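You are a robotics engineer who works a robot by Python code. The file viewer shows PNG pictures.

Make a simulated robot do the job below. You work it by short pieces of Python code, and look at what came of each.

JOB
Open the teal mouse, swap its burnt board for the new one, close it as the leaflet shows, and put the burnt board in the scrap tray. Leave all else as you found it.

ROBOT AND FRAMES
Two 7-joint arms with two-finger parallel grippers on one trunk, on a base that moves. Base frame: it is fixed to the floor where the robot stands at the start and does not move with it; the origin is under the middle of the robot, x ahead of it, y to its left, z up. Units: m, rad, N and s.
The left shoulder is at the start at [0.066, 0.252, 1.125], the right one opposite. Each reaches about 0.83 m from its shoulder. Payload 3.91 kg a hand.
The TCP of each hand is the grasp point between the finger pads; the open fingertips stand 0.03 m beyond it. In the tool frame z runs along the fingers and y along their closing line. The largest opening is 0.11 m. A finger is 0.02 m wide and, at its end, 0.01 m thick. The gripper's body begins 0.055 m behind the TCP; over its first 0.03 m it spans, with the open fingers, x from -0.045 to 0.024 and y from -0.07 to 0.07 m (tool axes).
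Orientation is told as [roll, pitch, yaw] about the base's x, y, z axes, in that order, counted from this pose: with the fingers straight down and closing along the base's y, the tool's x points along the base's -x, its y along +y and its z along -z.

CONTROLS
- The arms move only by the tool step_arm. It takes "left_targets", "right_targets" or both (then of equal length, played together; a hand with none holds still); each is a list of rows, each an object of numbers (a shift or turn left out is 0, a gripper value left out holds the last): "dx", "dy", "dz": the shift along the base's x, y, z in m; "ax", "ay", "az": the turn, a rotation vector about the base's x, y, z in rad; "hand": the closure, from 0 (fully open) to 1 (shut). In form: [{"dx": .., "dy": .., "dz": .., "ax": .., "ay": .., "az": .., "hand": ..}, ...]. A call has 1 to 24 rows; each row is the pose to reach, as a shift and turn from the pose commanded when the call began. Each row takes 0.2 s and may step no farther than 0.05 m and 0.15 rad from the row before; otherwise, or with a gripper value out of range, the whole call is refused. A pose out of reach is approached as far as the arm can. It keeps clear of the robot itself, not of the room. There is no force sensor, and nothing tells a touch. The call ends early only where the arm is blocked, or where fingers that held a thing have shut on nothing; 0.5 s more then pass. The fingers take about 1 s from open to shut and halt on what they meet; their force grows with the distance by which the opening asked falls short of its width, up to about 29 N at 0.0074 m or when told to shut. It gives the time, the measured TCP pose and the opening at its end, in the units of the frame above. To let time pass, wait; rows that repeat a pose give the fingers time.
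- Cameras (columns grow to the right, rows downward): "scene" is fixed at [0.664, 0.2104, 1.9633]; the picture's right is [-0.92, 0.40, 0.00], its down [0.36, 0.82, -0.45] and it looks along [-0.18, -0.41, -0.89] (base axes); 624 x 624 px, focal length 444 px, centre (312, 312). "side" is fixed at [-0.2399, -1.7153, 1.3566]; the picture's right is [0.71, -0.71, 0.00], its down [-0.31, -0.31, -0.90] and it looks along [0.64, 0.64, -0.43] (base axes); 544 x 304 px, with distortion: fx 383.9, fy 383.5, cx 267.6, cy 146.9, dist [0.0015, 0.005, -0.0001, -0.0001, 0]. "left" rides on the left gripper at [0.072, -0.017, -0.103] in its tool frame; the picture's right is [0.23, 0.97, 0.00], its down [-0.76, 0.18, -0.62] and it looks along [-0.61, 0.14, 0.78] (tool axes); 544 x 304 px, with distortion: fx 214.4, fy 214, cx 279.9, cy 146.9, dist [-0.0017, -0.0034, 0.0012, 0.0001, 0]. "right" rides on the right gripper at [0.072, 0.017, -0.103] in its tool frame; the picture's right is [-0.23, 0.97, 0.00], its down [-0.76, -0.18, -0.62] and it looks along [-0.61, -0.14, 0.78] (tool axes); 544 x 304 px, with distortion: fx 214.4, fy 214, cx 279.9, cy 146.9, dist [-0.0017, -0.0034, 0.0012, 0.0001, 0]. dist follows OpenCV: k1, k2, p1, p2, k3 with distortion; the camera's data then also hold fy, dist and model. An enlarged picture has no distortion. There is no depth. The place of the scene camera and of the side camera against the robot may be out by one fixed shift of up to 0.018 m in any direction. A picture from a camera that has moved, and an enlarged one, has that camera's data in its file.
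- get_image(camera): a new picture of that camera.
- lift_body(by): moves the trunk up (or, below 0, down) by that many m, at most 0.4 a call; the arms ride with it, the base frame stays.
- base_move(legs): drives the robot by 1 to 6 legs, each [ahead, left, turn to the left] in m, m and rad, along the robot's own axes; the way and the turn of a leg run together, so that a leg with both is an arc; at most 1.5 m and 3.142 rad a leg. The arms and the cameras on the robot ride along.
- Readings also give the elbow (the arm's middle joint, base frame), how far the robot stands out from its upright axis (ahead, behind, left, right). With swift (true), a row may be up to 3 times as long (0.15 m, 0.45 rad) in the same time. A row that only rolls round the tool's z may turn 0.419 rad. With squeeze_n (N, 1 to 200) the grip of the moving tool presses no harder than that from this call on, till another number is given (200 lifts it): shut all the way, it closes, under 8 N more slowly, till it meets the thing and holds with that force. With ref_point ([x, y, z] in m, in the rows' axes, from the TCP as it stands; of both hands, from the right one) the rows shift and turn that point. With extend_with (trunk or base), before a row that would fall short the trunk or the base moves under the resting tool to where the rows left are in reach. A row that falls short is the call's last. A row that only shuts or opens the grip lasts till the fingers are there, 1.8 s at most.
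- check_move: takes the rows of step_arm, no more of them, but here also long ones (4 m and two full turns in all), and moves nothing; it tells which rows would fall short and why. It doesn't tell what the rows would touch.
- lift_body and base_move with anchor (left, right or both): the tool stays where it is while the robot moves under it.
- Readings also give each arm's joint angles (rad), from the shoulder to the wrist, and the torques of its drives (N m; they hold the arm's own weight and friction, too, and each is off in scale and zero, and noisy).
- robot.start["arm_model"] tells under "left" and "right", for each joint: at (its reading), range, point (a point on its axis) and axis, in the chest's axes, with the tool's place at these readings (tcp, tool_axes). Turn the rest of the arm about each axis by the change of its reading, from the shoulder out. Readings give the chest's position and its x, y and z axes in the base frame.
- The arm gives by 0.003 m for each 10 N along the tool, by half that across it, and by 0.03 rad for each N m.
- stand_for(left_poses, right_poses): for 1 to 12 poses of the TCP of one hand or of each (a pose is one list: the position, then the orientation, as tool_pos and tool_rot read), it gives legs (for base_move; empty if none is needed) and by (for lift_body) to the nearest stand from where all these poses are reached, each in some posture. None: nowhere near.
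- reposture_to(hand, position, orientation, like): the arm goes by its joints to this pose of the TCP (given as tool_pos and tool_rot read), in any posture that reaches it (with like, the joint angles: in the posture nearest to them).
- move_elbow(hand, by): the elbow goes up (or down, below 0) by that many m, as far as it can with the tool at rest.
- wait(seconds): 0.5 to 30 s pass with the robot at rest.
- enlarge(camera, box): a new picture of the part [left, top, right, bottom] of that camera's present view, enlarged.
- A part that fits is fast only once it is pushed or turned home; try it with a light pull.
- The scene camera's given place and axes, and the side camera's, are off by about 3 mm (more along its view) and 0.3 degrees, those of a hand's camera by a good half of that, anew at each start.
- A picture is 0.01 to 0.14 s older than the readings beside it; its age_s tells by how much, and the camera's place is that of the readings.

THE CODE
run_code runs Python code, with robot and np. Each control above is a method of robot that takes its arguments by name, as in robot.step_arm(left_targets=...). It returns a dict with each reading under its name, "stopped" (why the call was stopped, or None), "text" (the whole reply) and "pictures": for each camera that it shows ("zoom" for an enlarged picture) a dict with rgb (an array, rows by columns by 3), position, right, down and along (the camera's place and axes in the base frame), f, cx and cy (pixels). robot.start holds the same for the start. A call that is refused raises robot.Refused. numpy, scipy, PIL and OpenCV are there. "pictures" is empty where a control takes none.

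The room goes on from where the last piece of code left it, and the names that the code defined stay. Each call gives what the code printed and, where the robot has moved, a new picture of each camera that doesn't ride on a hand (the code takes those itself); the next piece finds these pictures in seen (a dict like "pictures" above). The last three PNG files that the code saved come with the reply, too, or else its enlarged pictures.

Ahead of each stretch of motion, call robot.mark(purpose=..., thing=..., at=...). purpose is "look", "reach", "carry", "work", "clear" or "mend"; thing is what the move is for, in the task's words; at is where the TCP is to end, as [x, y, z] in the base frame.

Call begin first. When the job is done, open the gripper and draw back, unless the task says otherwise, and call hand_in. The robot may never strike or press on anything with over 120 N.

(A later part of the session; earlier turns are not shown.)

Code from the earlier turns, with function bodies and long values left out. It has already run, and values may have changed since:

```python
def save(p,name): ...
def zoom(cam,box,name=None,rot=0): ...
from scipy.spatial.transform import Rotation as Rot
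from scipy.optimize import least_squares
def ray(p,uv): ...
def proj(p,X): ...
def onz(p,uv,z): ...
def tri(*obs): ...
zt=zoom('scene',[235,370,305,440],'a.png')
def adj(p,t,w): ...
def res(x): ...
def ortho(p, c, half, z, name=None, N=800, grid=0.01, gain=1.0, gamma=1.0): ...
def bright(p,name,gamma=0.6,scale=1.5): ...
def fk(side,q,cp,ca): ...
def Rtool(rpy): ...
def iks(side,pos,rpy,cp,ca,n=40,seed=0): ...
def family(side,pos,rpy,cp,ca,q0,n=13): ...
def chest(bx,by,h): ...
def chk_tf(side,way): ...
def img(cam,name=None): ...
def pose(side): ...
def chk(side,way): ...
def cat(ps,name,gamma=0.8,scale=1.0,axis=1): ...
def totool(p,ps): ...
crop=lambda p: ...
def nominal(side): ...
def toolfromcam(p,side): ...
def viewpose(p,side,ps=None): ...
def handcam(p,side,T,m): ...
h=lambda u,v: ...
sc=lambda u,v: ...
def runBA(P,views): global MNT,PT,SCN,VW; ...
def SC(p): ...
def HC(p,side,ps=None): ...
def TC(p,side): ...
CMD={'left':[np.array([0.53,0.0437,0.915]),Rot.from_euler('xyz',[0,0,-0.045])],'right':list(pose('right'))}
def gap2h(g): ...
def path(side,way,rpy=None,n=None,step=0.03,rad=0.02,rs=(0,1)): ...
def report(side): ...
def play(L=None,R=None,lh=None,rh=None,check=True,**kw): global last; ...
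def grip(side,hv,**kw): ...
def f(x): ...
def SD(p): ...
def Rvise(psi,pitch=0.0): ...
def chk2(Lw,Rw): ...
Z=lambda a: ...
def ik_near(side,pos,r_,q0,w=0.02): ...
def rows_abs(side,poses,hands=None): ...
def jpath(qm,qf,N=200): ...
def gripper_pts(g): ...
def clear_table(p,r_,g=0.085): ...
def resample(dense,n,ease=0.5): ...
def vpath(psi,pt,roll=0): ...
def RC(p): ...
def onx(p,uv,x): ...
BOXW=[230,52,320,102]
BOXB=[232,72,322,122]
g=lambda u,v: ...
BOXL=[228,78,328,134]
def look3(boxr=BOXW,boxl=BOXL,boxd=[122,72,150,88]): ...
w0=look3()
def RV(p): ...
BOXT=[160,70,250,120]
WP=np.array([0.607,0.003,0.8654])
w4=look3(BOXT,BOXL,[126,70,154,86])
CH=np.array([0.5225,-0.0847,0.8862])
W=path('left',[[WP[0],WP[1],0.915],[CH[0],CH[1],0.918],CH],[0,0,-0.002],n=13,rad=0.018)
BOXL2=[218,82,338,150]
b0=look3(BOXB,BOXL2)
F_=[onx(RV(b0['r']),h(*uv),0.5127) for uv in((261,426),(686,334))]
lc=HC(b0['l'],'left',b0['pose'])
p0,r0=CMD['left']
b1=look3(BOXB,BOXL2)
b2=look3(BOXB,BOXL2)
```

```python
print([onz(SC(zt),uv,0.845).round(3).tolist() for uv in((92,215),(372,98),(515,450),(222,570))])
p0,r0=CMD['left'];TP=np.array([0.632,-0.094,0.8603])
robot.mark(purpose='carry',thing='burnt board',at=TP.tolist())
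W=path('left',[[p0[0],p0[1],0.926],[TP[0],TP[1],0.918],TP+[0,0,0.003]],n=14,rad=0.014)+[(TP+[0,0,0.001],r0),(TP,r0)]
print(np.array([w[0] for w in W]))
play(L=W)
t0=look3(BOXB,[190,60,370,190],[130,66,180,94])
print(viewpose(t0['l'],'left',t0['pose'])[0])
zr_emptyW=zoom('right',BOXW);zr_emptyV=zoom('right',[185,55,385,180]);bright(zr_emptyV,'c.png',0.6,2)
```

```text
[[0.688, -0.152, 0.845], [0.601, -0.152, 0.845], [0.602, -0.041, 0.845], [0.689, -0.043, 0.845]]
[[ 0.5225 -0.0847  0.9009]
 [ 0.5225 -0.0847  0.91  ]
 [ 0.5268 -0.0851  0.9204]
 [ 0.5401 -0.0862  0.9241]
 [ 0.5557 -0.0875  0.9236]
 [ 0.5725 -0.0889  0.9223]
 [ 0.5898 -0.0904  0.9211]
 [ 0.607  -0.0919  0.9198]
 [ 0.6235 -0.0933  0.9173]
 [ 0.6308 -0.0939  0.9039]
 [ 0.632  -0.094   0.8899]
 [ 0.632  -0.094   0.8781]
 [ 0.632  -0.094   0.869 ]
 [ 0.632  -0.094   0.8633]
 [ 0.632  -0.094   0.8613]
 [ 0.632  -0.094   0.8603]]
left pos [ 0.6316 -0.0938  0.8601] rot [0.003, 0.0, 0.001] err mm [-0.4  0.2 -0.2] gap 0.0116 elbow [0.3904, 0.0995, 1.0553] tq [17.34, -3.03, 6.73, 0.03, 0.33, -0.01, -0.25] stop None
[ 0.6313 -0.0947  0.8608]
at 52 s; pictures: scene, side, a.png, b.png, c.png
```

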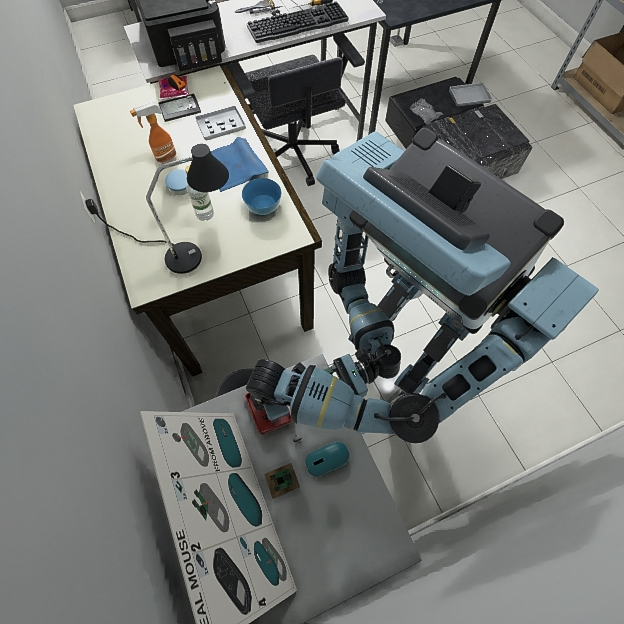

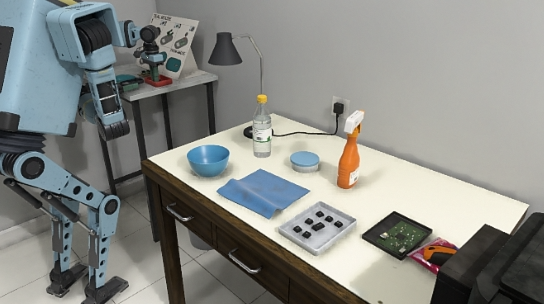

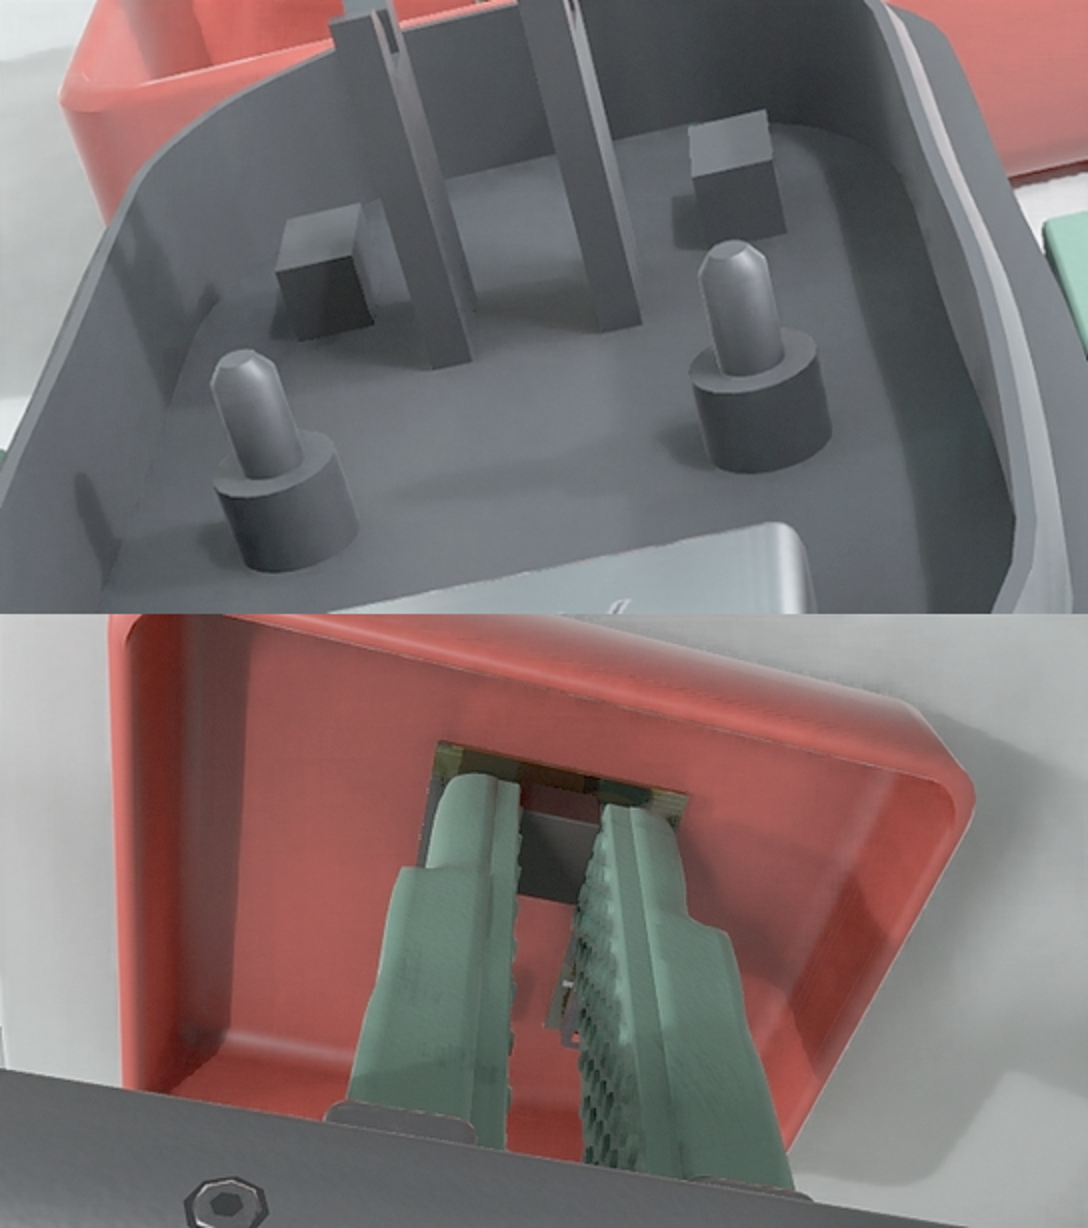

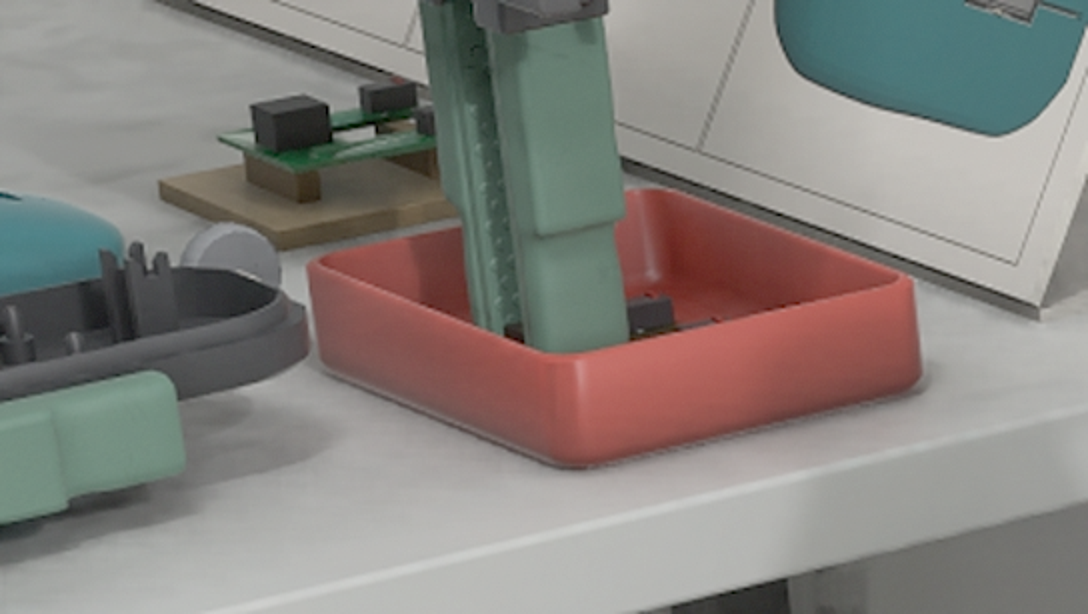

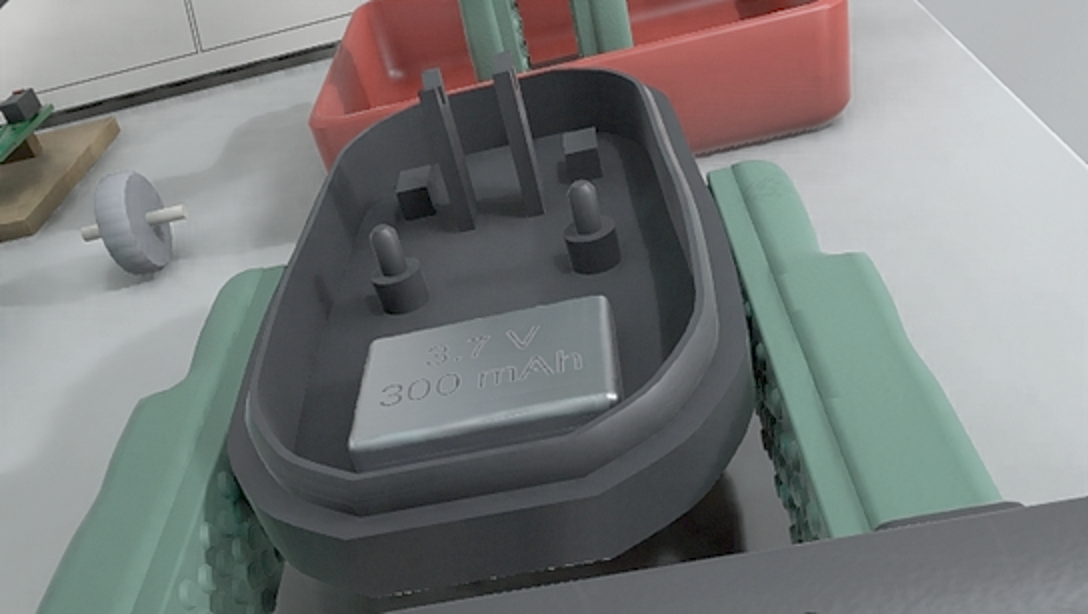

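```python
robot.mark(purpose='clear',thing='burnt board',at=TP.tolist())
grip('left',gap2h(0.024))
bright(zoom('left',[190,60,370,190]),'c.png',0.7,1.5)
NB=np.array([0.6663,0.0765,0.8708])
robot.mark(purpose='reach',thing='new board',at=NB.tolist())
W=path('left',[[TP[0],TP[1],0.9],[NB[0],NB[1],0.9],NB],[0,0,-0.035],n=13,rad=0.018,rs=(0.15,0.8))
play(L=W)
n0=look3([125,60,215,115],BOXL2,[135,66,163,82])
lc=HC(n0['l'],'left',n0['pose']);print(viewpose(n0['l'],'left',n0['pose'])[0])
```

```text
left pos [ 0.6316 -0.0939  0.86  ] rot [0.003, 0.0, 0.001] err mm [-0.4  0.1 -0.3] gap 0.0242 elbow [0.3904, 0.0995, 1.0553] tq [17.86, -2.61, 7.44, -0.15, 0.42, -0.11, -0.26] stop None
left pos [0.6663 0.0769 0.8705] rot [-0.001, 0.0, -0.037] err mm [ 0.   0.4 -0.3] gap 0.0242 elbow [0.3731, 0.167, 1.0709] tq [19.77, -0.98, 6.57, 0.32, 0.31, -0.06, -0.18] stop None
[0.6661 0.0763 0.8706]
at 56 s; pictures: scene, side, c.png, a.png, b.png
```

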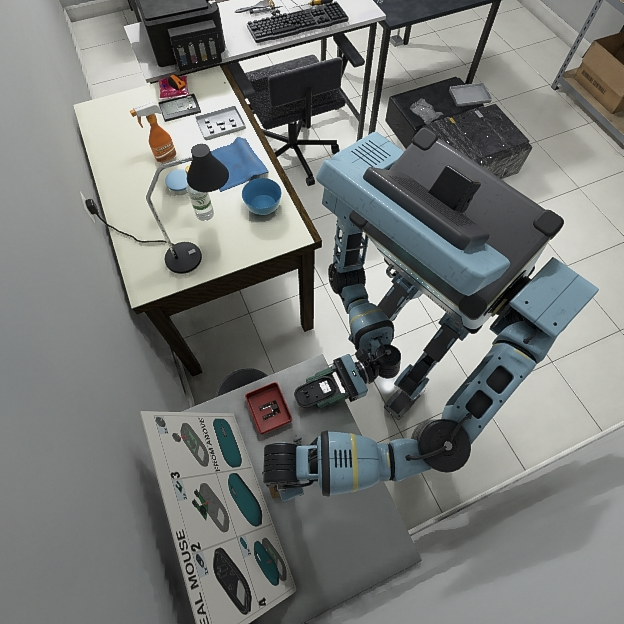

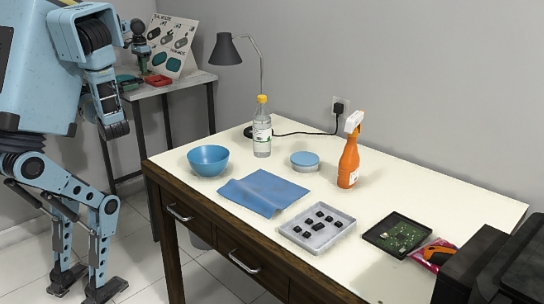

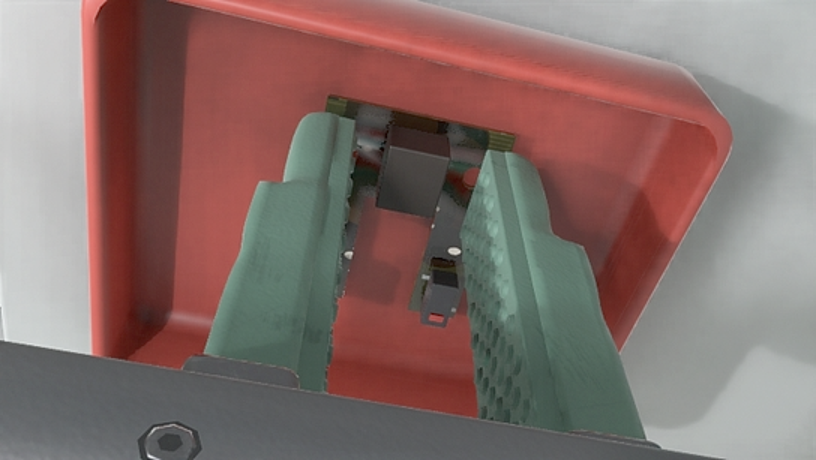

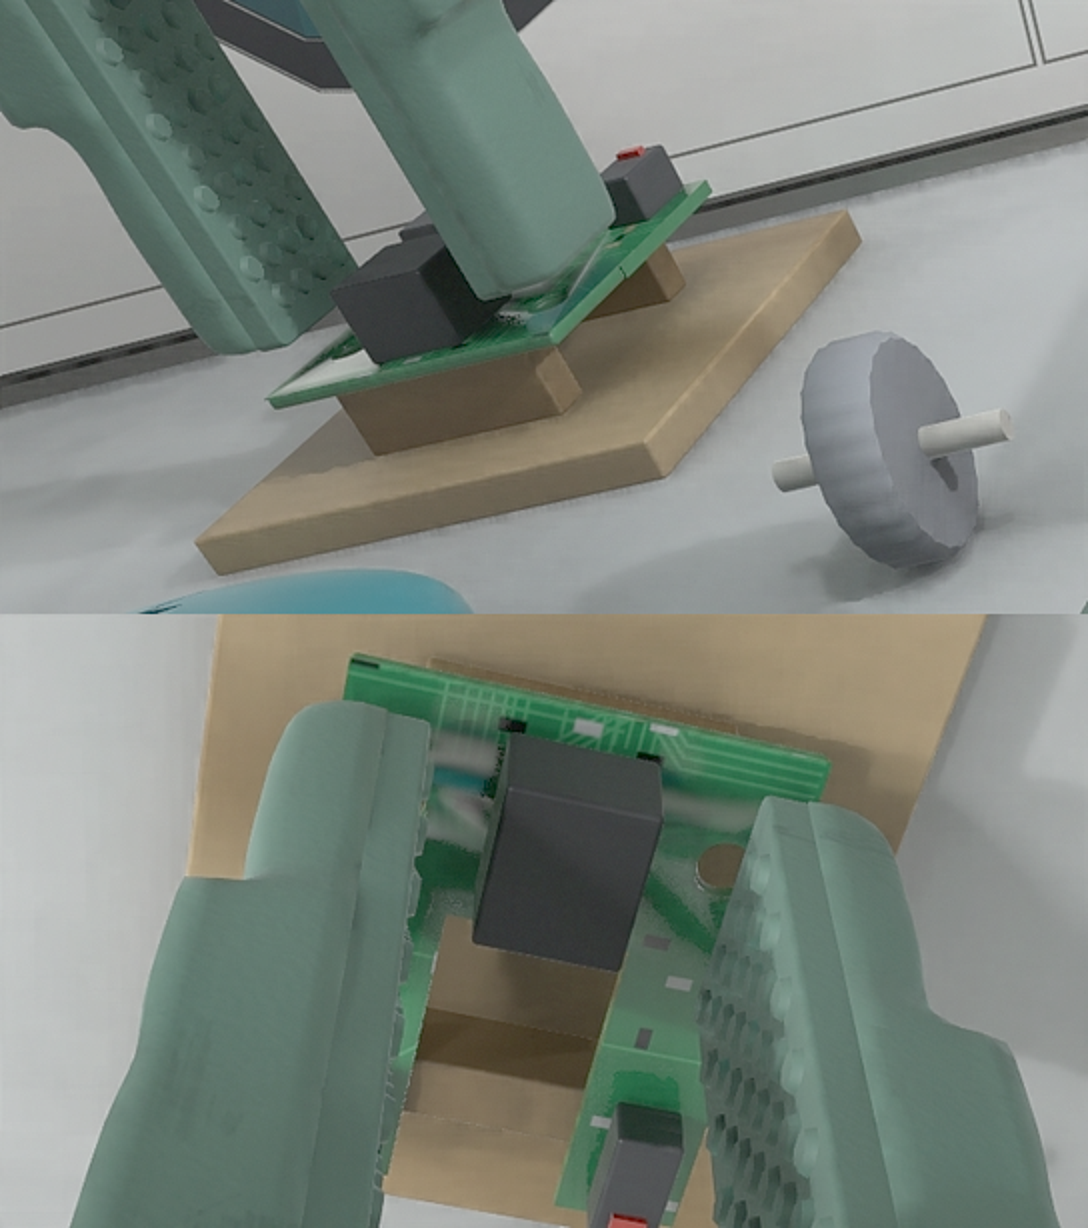

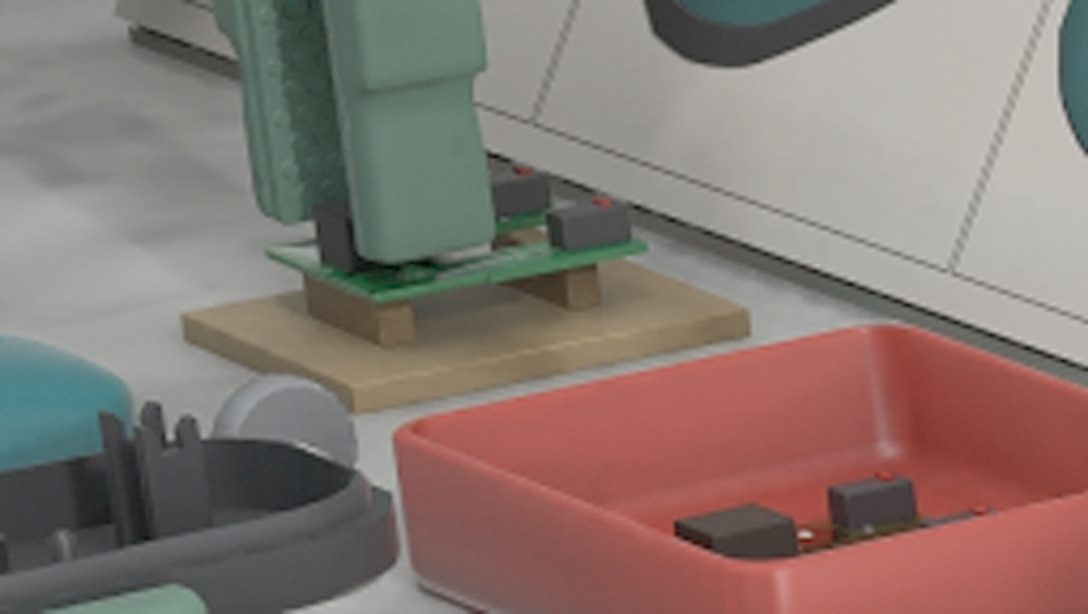

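```python
zs_empty=zoom('scene',[298,378,328,408])
robot.mark(purpose='work',thing='new board',at=NB.tolist())
grip('left',1.0,squeeze_n=14)
n1=look3([125,60,215,115],BOXL2,[135,66,163,82])
cat([b2['l'],n1['l']],'c.png',0.6,2,0)
```

```text
left pos [0.6663 0.0766 0.8709] rot [-0.001, 0.0, -0.037] err mm [0.  0.1 0.1] gap 0.0111 elbow [0.371, 0.1677, 1.0705] tq [19.99, -1.63, 6.62, -0.18, 0.35, -0.09, -0.21] stop None
at 57 s; pictures: scene, side, a.png, b.png, c.png
```

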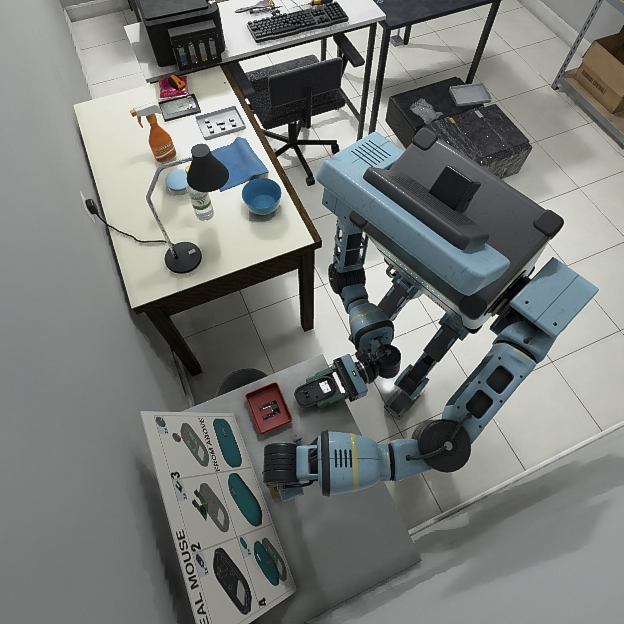

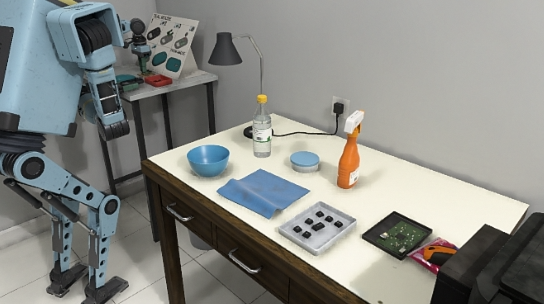

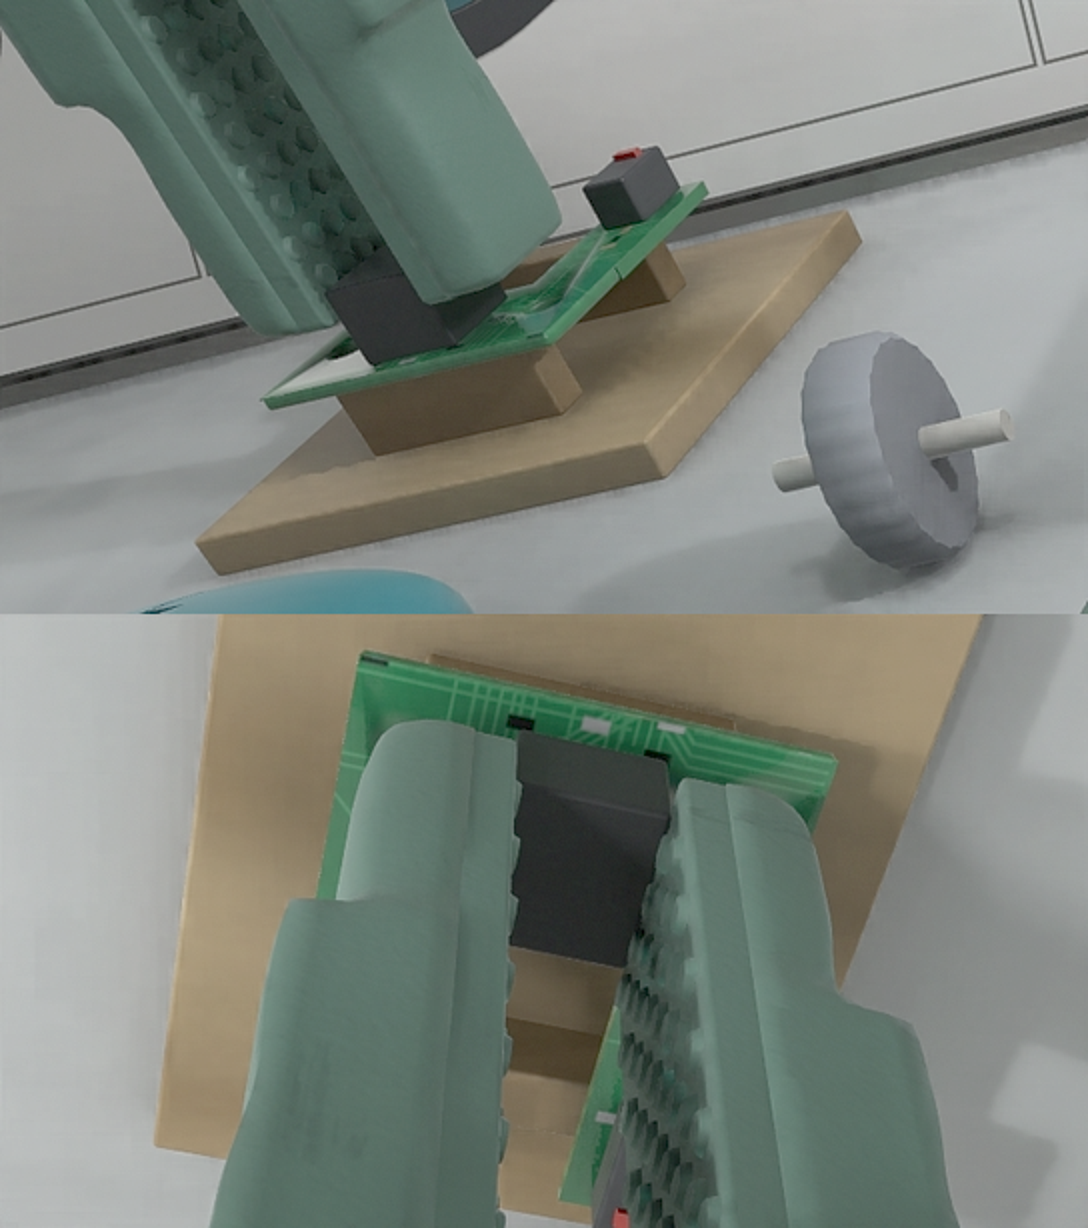

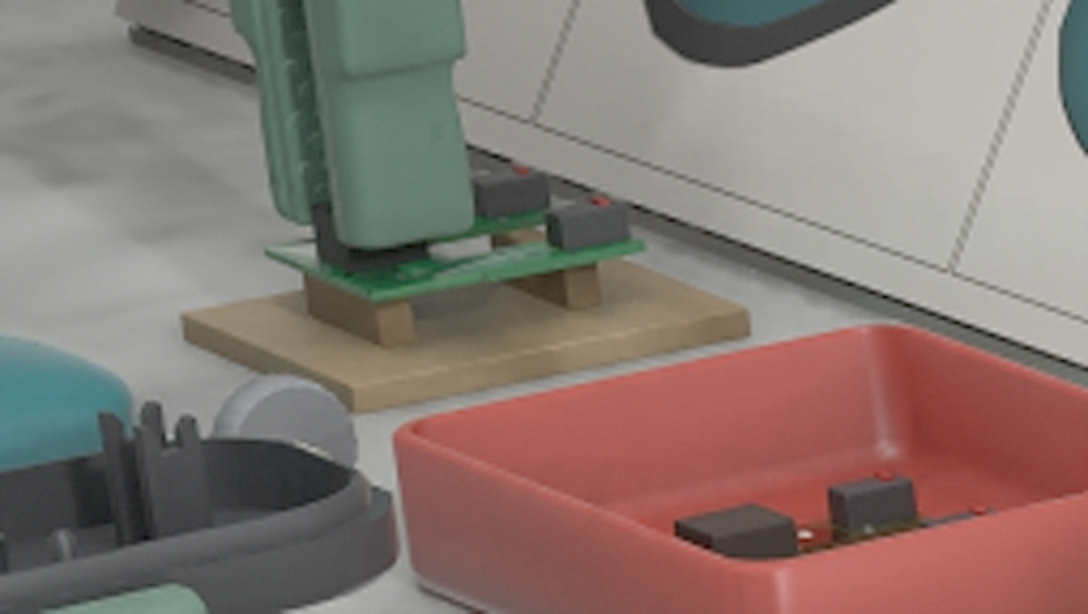

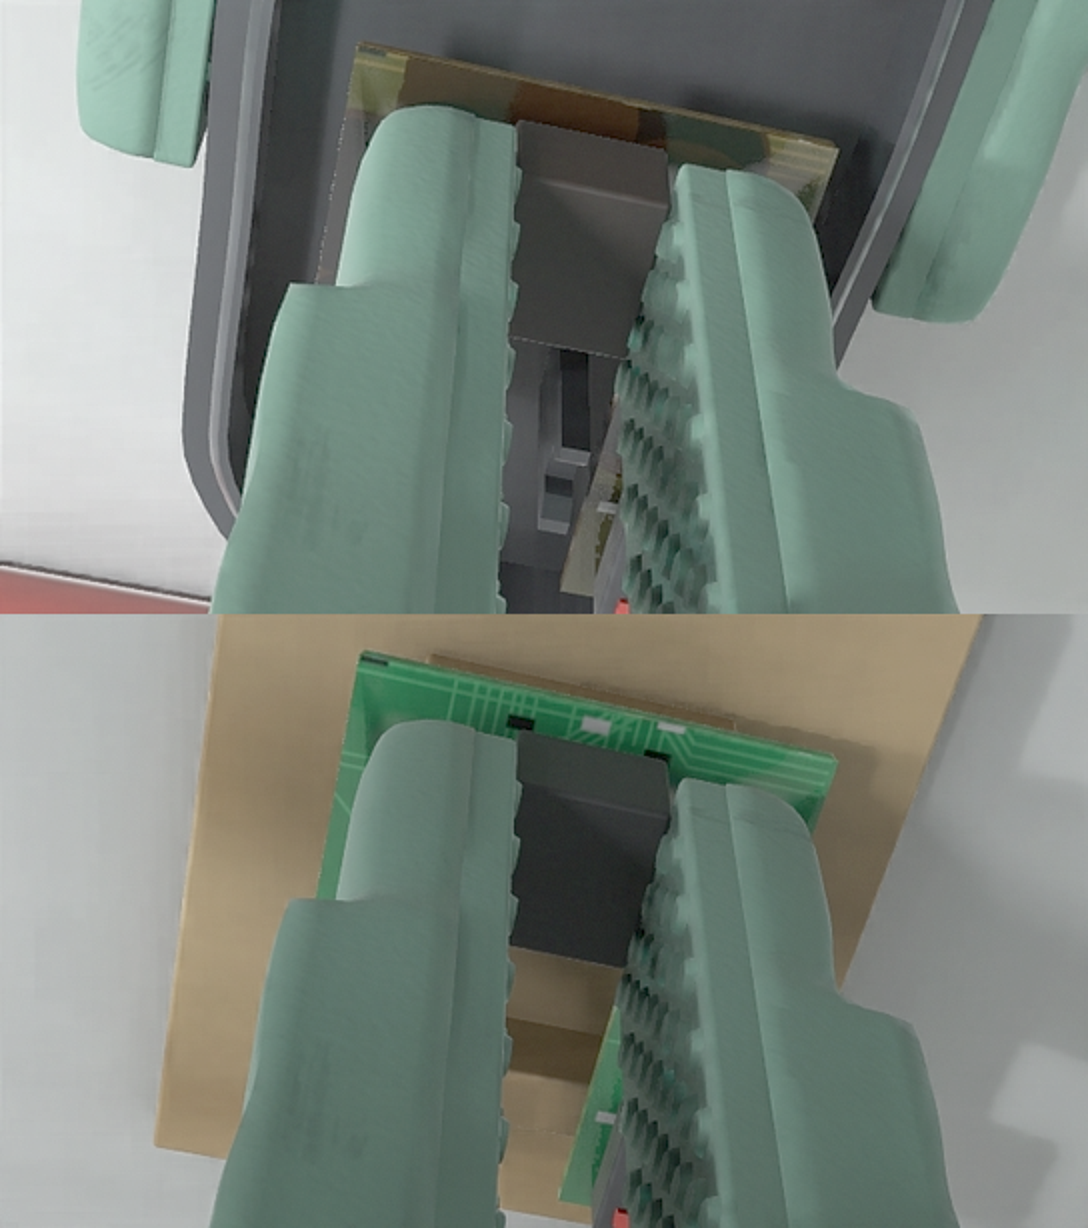

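```python
p0,r0=CMD['left'];HV=np.array([0.5227,-0.0847,0.906])
robot.mark(purpose='carry',thing='new board',at=[0.5227,-0.0847,0.8862])
W=path('left',[[p0[0],p0[1],0.915],[HV[0],HV[1],0.926],HV],[0,0,-0.002],n=15,rad=0.02,rs=(0.15,0.8))
print(np.array([w[0] for w in W]))
play(L=W)
BOXB2=[222,50,332,112]
n2=look3(BOXB2,BOXL2)
print(viewpose(n2['l'],'left',n2['pose'])[0])
```

```text
[[ 0.6663  0.0765  0.8785]
 [ 0.6663  0.0765  0.8904]
 [ 0.6639  0.0738  0.9052]
 [ 0.6533  0.062   0.9141]
 [ 0.6396  0.0466  0.917 ]
 [ 0.6247  0.0298  0.9182]
 [ 0.609   0.0122  0.9194]
 [ 0.5932 -0.0056  0.9206]
 [ 0.5776 -0.0231  0.9218]
 [ 0.5626 -0.0399  0.9229]
 [ 0.5488 -0.0554  0.924 ]
 [ 0.5364 -0.0693  0.9249]
 [ 0.5262 -0.0808  0.9233]
 [ 0.5227 -0.0847  0.9137]
 [ 0.5227 -0.0847  0.906 ]]
left pos [ 0.5217 -0.0851  0.9076] rot [-0.004, 0.003, -0.002] err mm [-1.  -0.4  1.6] gap 0.0111 elbow [0.3641, 0.1781, 1.0601] tq [16.31, -1.7, 8.78, -0.25, 0.32, -0.06, -0.26] stop None
[ 0.5208 -0.0855  0.9075]
at 60 s; pictures: scene, side, a.png, b.png
```

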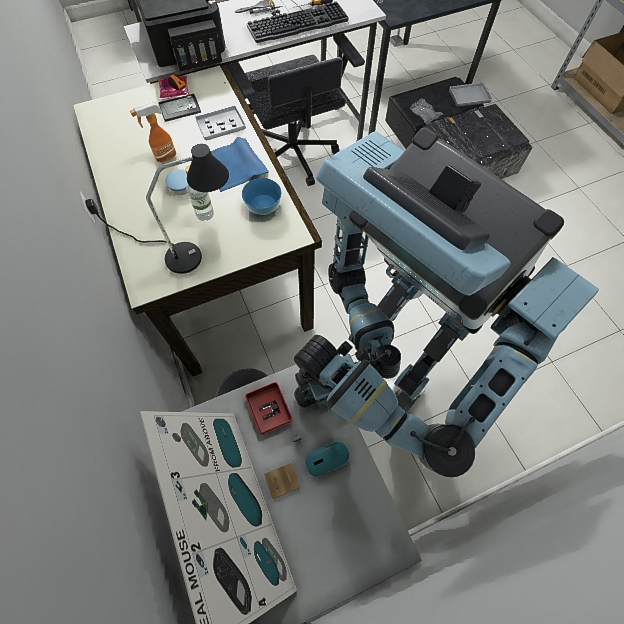

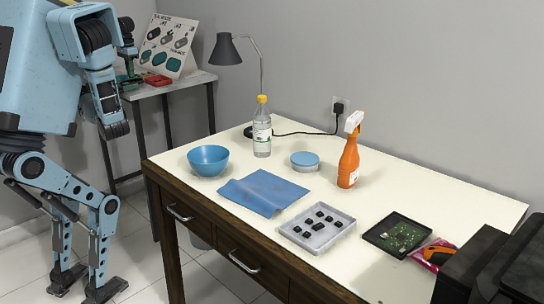

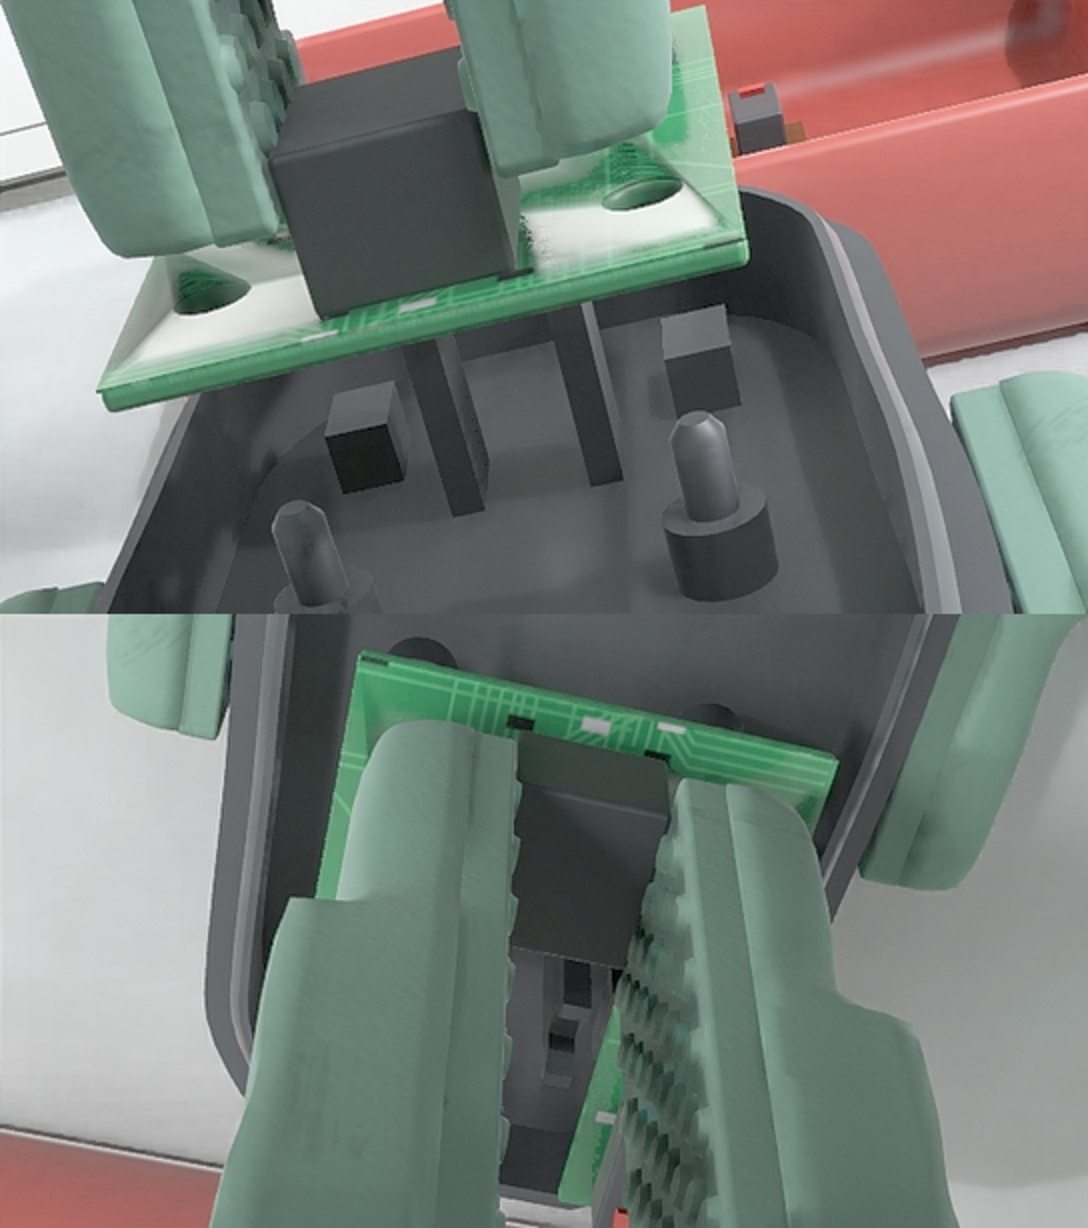

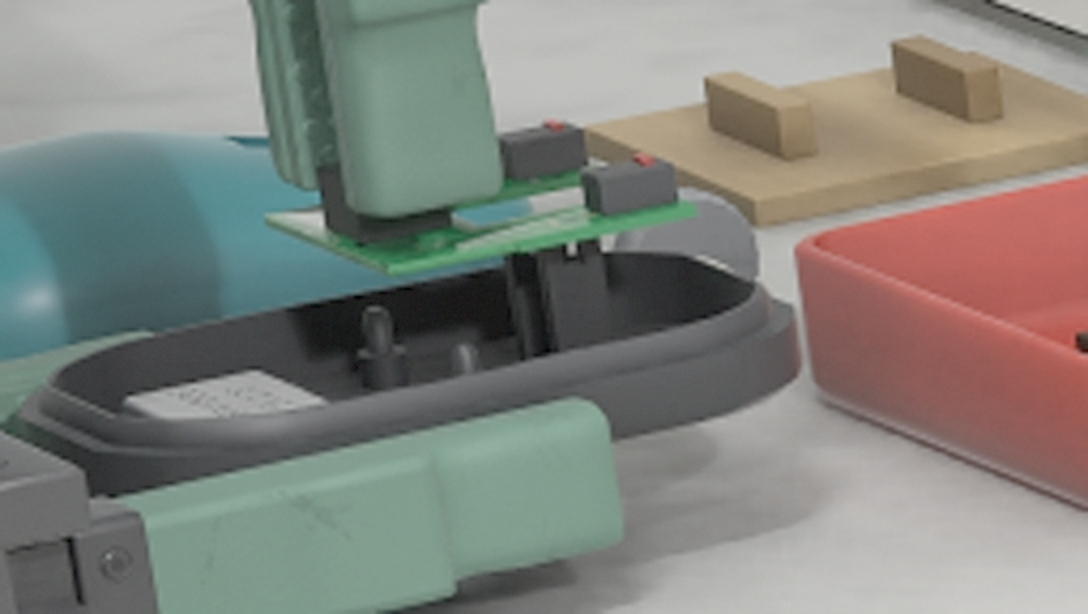

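```python
obs=[(PT['oRedR'],(668,289)),(PT['oNL'],(290,345)),(PT['pegR'],(462,345)),(PT['pegL'],(375,307)),(PT['ocNL'],(343,296)),(PT['ocFR'],(468,294))]
def f(x):return np.r_[np.concatenate([proj(adj(w0['d'],x[:3],x[3:]),X)-np.array(h(*uv)) for X,uv in obs])/0.5,x[:3]/0.01,x[3:]/0.005]
s=least_squares(f,np.zeros(6));SDN=s.x;print(s.fun)
HM=(PT['pegL']+PT['pegR'])/2;HM[2]=0.8507
# hole centres in the seated old board's frame, from the lifted view
def fitpose(obs,c):
    def f(x):
        R=Rot.from_rotvec(x[3:]).as_matrix()
        return np.concatenate([(proj(cam,R@(X-c)+c+x[:3])-np.array(uv))/sg for X,cam,uv,sg in obs])
    s=least_squares(f,np.zeros(6),x_scale=1e-3);print('shift mm',(s.x[:3]*1000).round(2),'rot',s.x[3:],'rms',np.sqrt(np.mean(s.fun**2)).round(2));return s.x
def boardpose(o,r,d):
    return fitpose([(PT[k],RV(o['r']),h(*v),0.5) for k,v in r.items()]+[(PT[k],SD(o['d']),h(*v),0.6) for k,v in d.items()],HM)
xb=boardpose(b2,dict(oNL=(66,397),oNR=(822,229),ocNL=(272,139)),dict(oRedR=(659,226),oRedL=(569,190),oNL=(282,284),oNR=(404,335),oFR=(709,269)))
for uv in((698,163),(197,279)):
    X=onz(RV(b2['r']),h(*uv),0.8507+xb[2]);print('hole in old frame',X-xb[:3])
print(PT['pegR'],PT['pegL'])
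xb=boardpose(n2,dict(oNL=(97,391),oNR=(747,240),oFR=(705,6),ocNL=(270,155)),dict(oRedR=(643,158),oRedL=(553,124),oNL=(265,215),oNR=(388,265),oFR=(695,204)))
for uv in((641,193),(210,295)):print('hole',onz(RV(n2['r']),h(*uv),0.8507+xb[2]))
```

```text
[ 0.204  -1.0481  0.374  -0.8318  0.0176 -1.4604 -0.9974 -0.286   0.9205  1.8561 -0.5252  1.7721  0.1646  0.5005 -1.1121 -1.1687 -0.7542  0.4887]
shift mm [0.09 0.18 9.54] rot [0.0013 0.0017 0.0079] rms 1.5
hole in old frame [ 0.523  -0.0985  0.8507]
hole in old frame [ 0.5226 -0.0717  0.8507]
[ 0.5225 -0.099   0.8556] [ 0.5226 -0.0721  0.8554]
shift mm [-1.06 -0.24 19.76] rot [0.0039 0.0005 0.0075] rms 1.73
hole [ 0.5219 -0.0987  0.8705]
hole [ 0.5219 -0.0718  0.8705]
at 60 s; pictures: none, as the robot has not moved
```

```python
p0,r0=CMD['left']
play(L=path('left',[p0+[0.0005,-0.0003,-0.0118]],n=4))
n3=look3(BOXB,BOXL2)
```

```text
left pos [ 0.523  -0.0847  0.895 ] rot [-0.002, 0.003, -0.002] err mm [-0.2  0.3  0.8] gap 0.0111 elbow [0.3656, 0.1754, 1.0509] tq [15.86, -1.55, 8.51, -0.14, 0.32, -0.03, -0.25] stop None
at 61 s; pictures: scene, side, a.png, b.png
```

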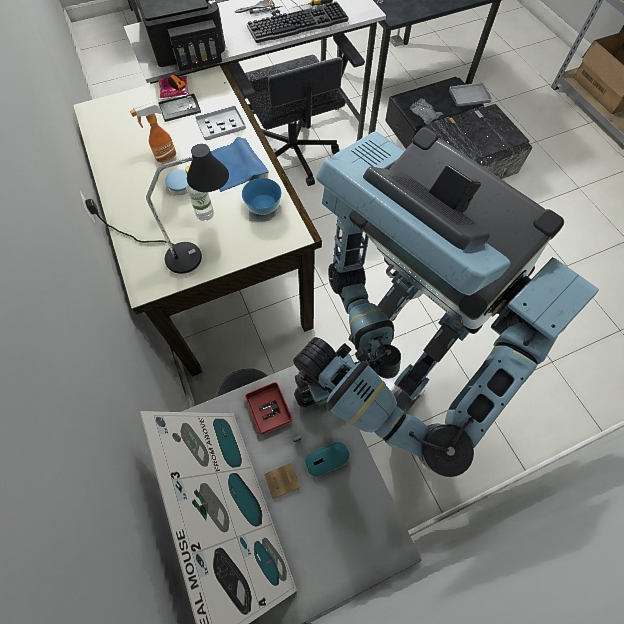

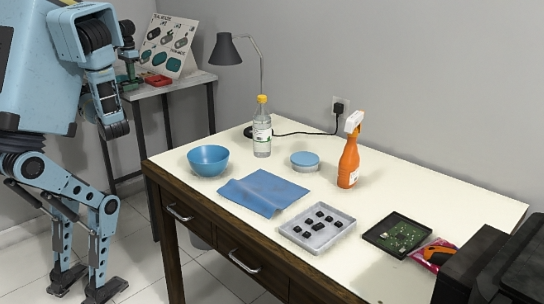

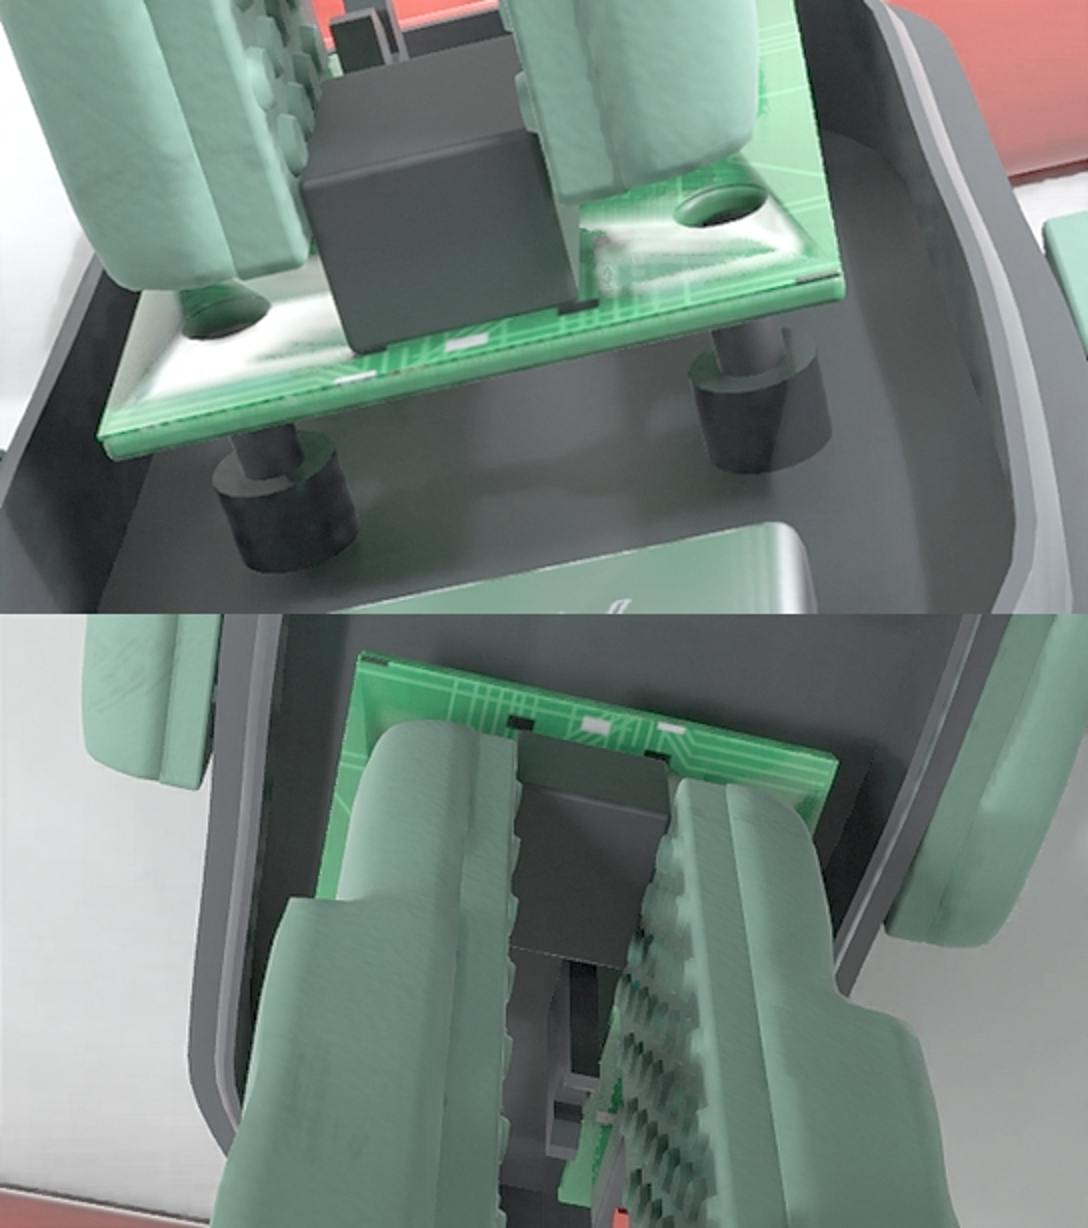

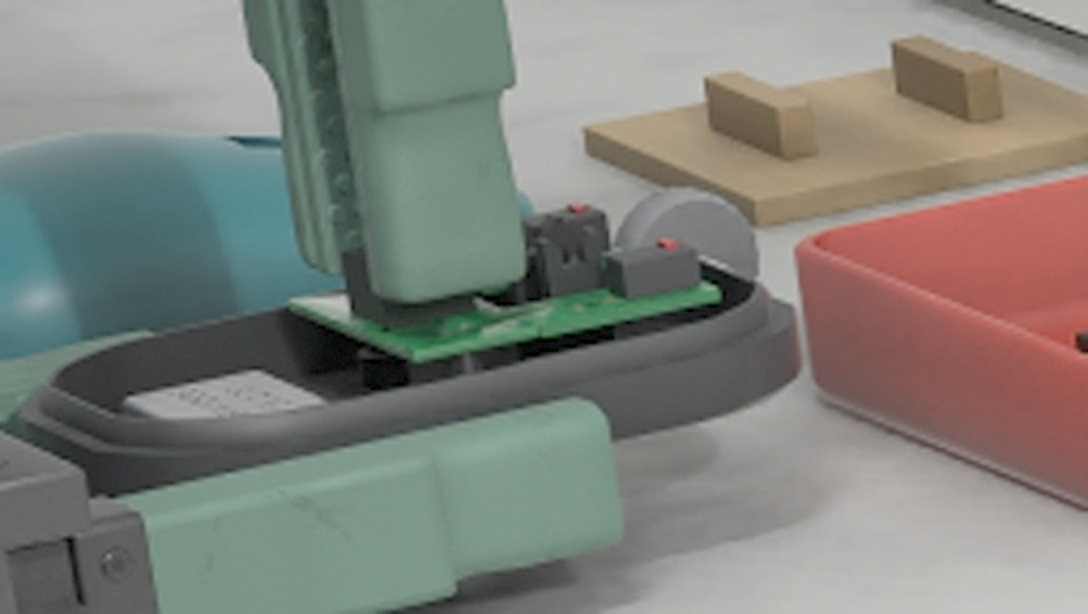

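```python
xb=boardpose(n3,dict(oNL=(97,438),oNR=(842,272),ocNL=(301,182)),dict(oRedR=(667,243),oRedL=(576,207),oNL=(289,301),oNR=(412,352),oFR=(719,286)))
for uv in((720,205),(225,318)):print('hole',onz(RV(n3['r']),h(*uv),0.8507+xb[2]))
print(PT['pegR'],PT['pegL'])
```

```text
shift mm [ 0.66 -0.36  6.91] rot [0.001  0.001  0.0117] rms 1.37
hole [ 0.5235 -0.0989  0.8576]
hole [ 0.5232 -0.0722  0.8576]
[ 0.5225 -0.099   0.8556] [ 0.5226 -0.0721  0.8554]
at 61 s; pictures: none, as the robot has not moved
```

```python
p0,r0=CMD['left'];r1=Z(-0.003)*r0
robot.mark(purpose='work',thing='new board',at=list(map(float,p0+[-0.0007,0,-0.0073])))
W=[(p0+np.array(d)/1000,r1) for d in((-0.6,0,-0.3),(-0.7,0,-1.4),(-0.7,0,-3.2),(-0.7,0,-5),(-0.7,0,-6.5),(-0.7,0,-7.3))]
play(L=W);report('right')
n4=look3(BOXB,BOXL2)
```

```text
left pos [ 0.5218 -0.0861  0.8871] rot [-0.004, 0.003, 0.0] err mm [-0.7 -1.1  0.2] gap 0.0111 elbow [0.3639, 0.1789, 1.0516] tq [15.51, -2.53, 8.38, -0.16, 0.32, -0.02, -0.27] stop None
right pos [ 0.5007 -0.0854  0.8399] rot [-2.541, 1.566, 0.601] err mm [-0.3 -0.4 -0.1] gap 0.059 elbow [0.2804, -0.3903, 0.7976] tq [5.43, -9.02, 0.58, 7.62, -0.65, 0.12, -0.05] stop None
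at 63 s; pictures: scene, side, a.png, b.png
```

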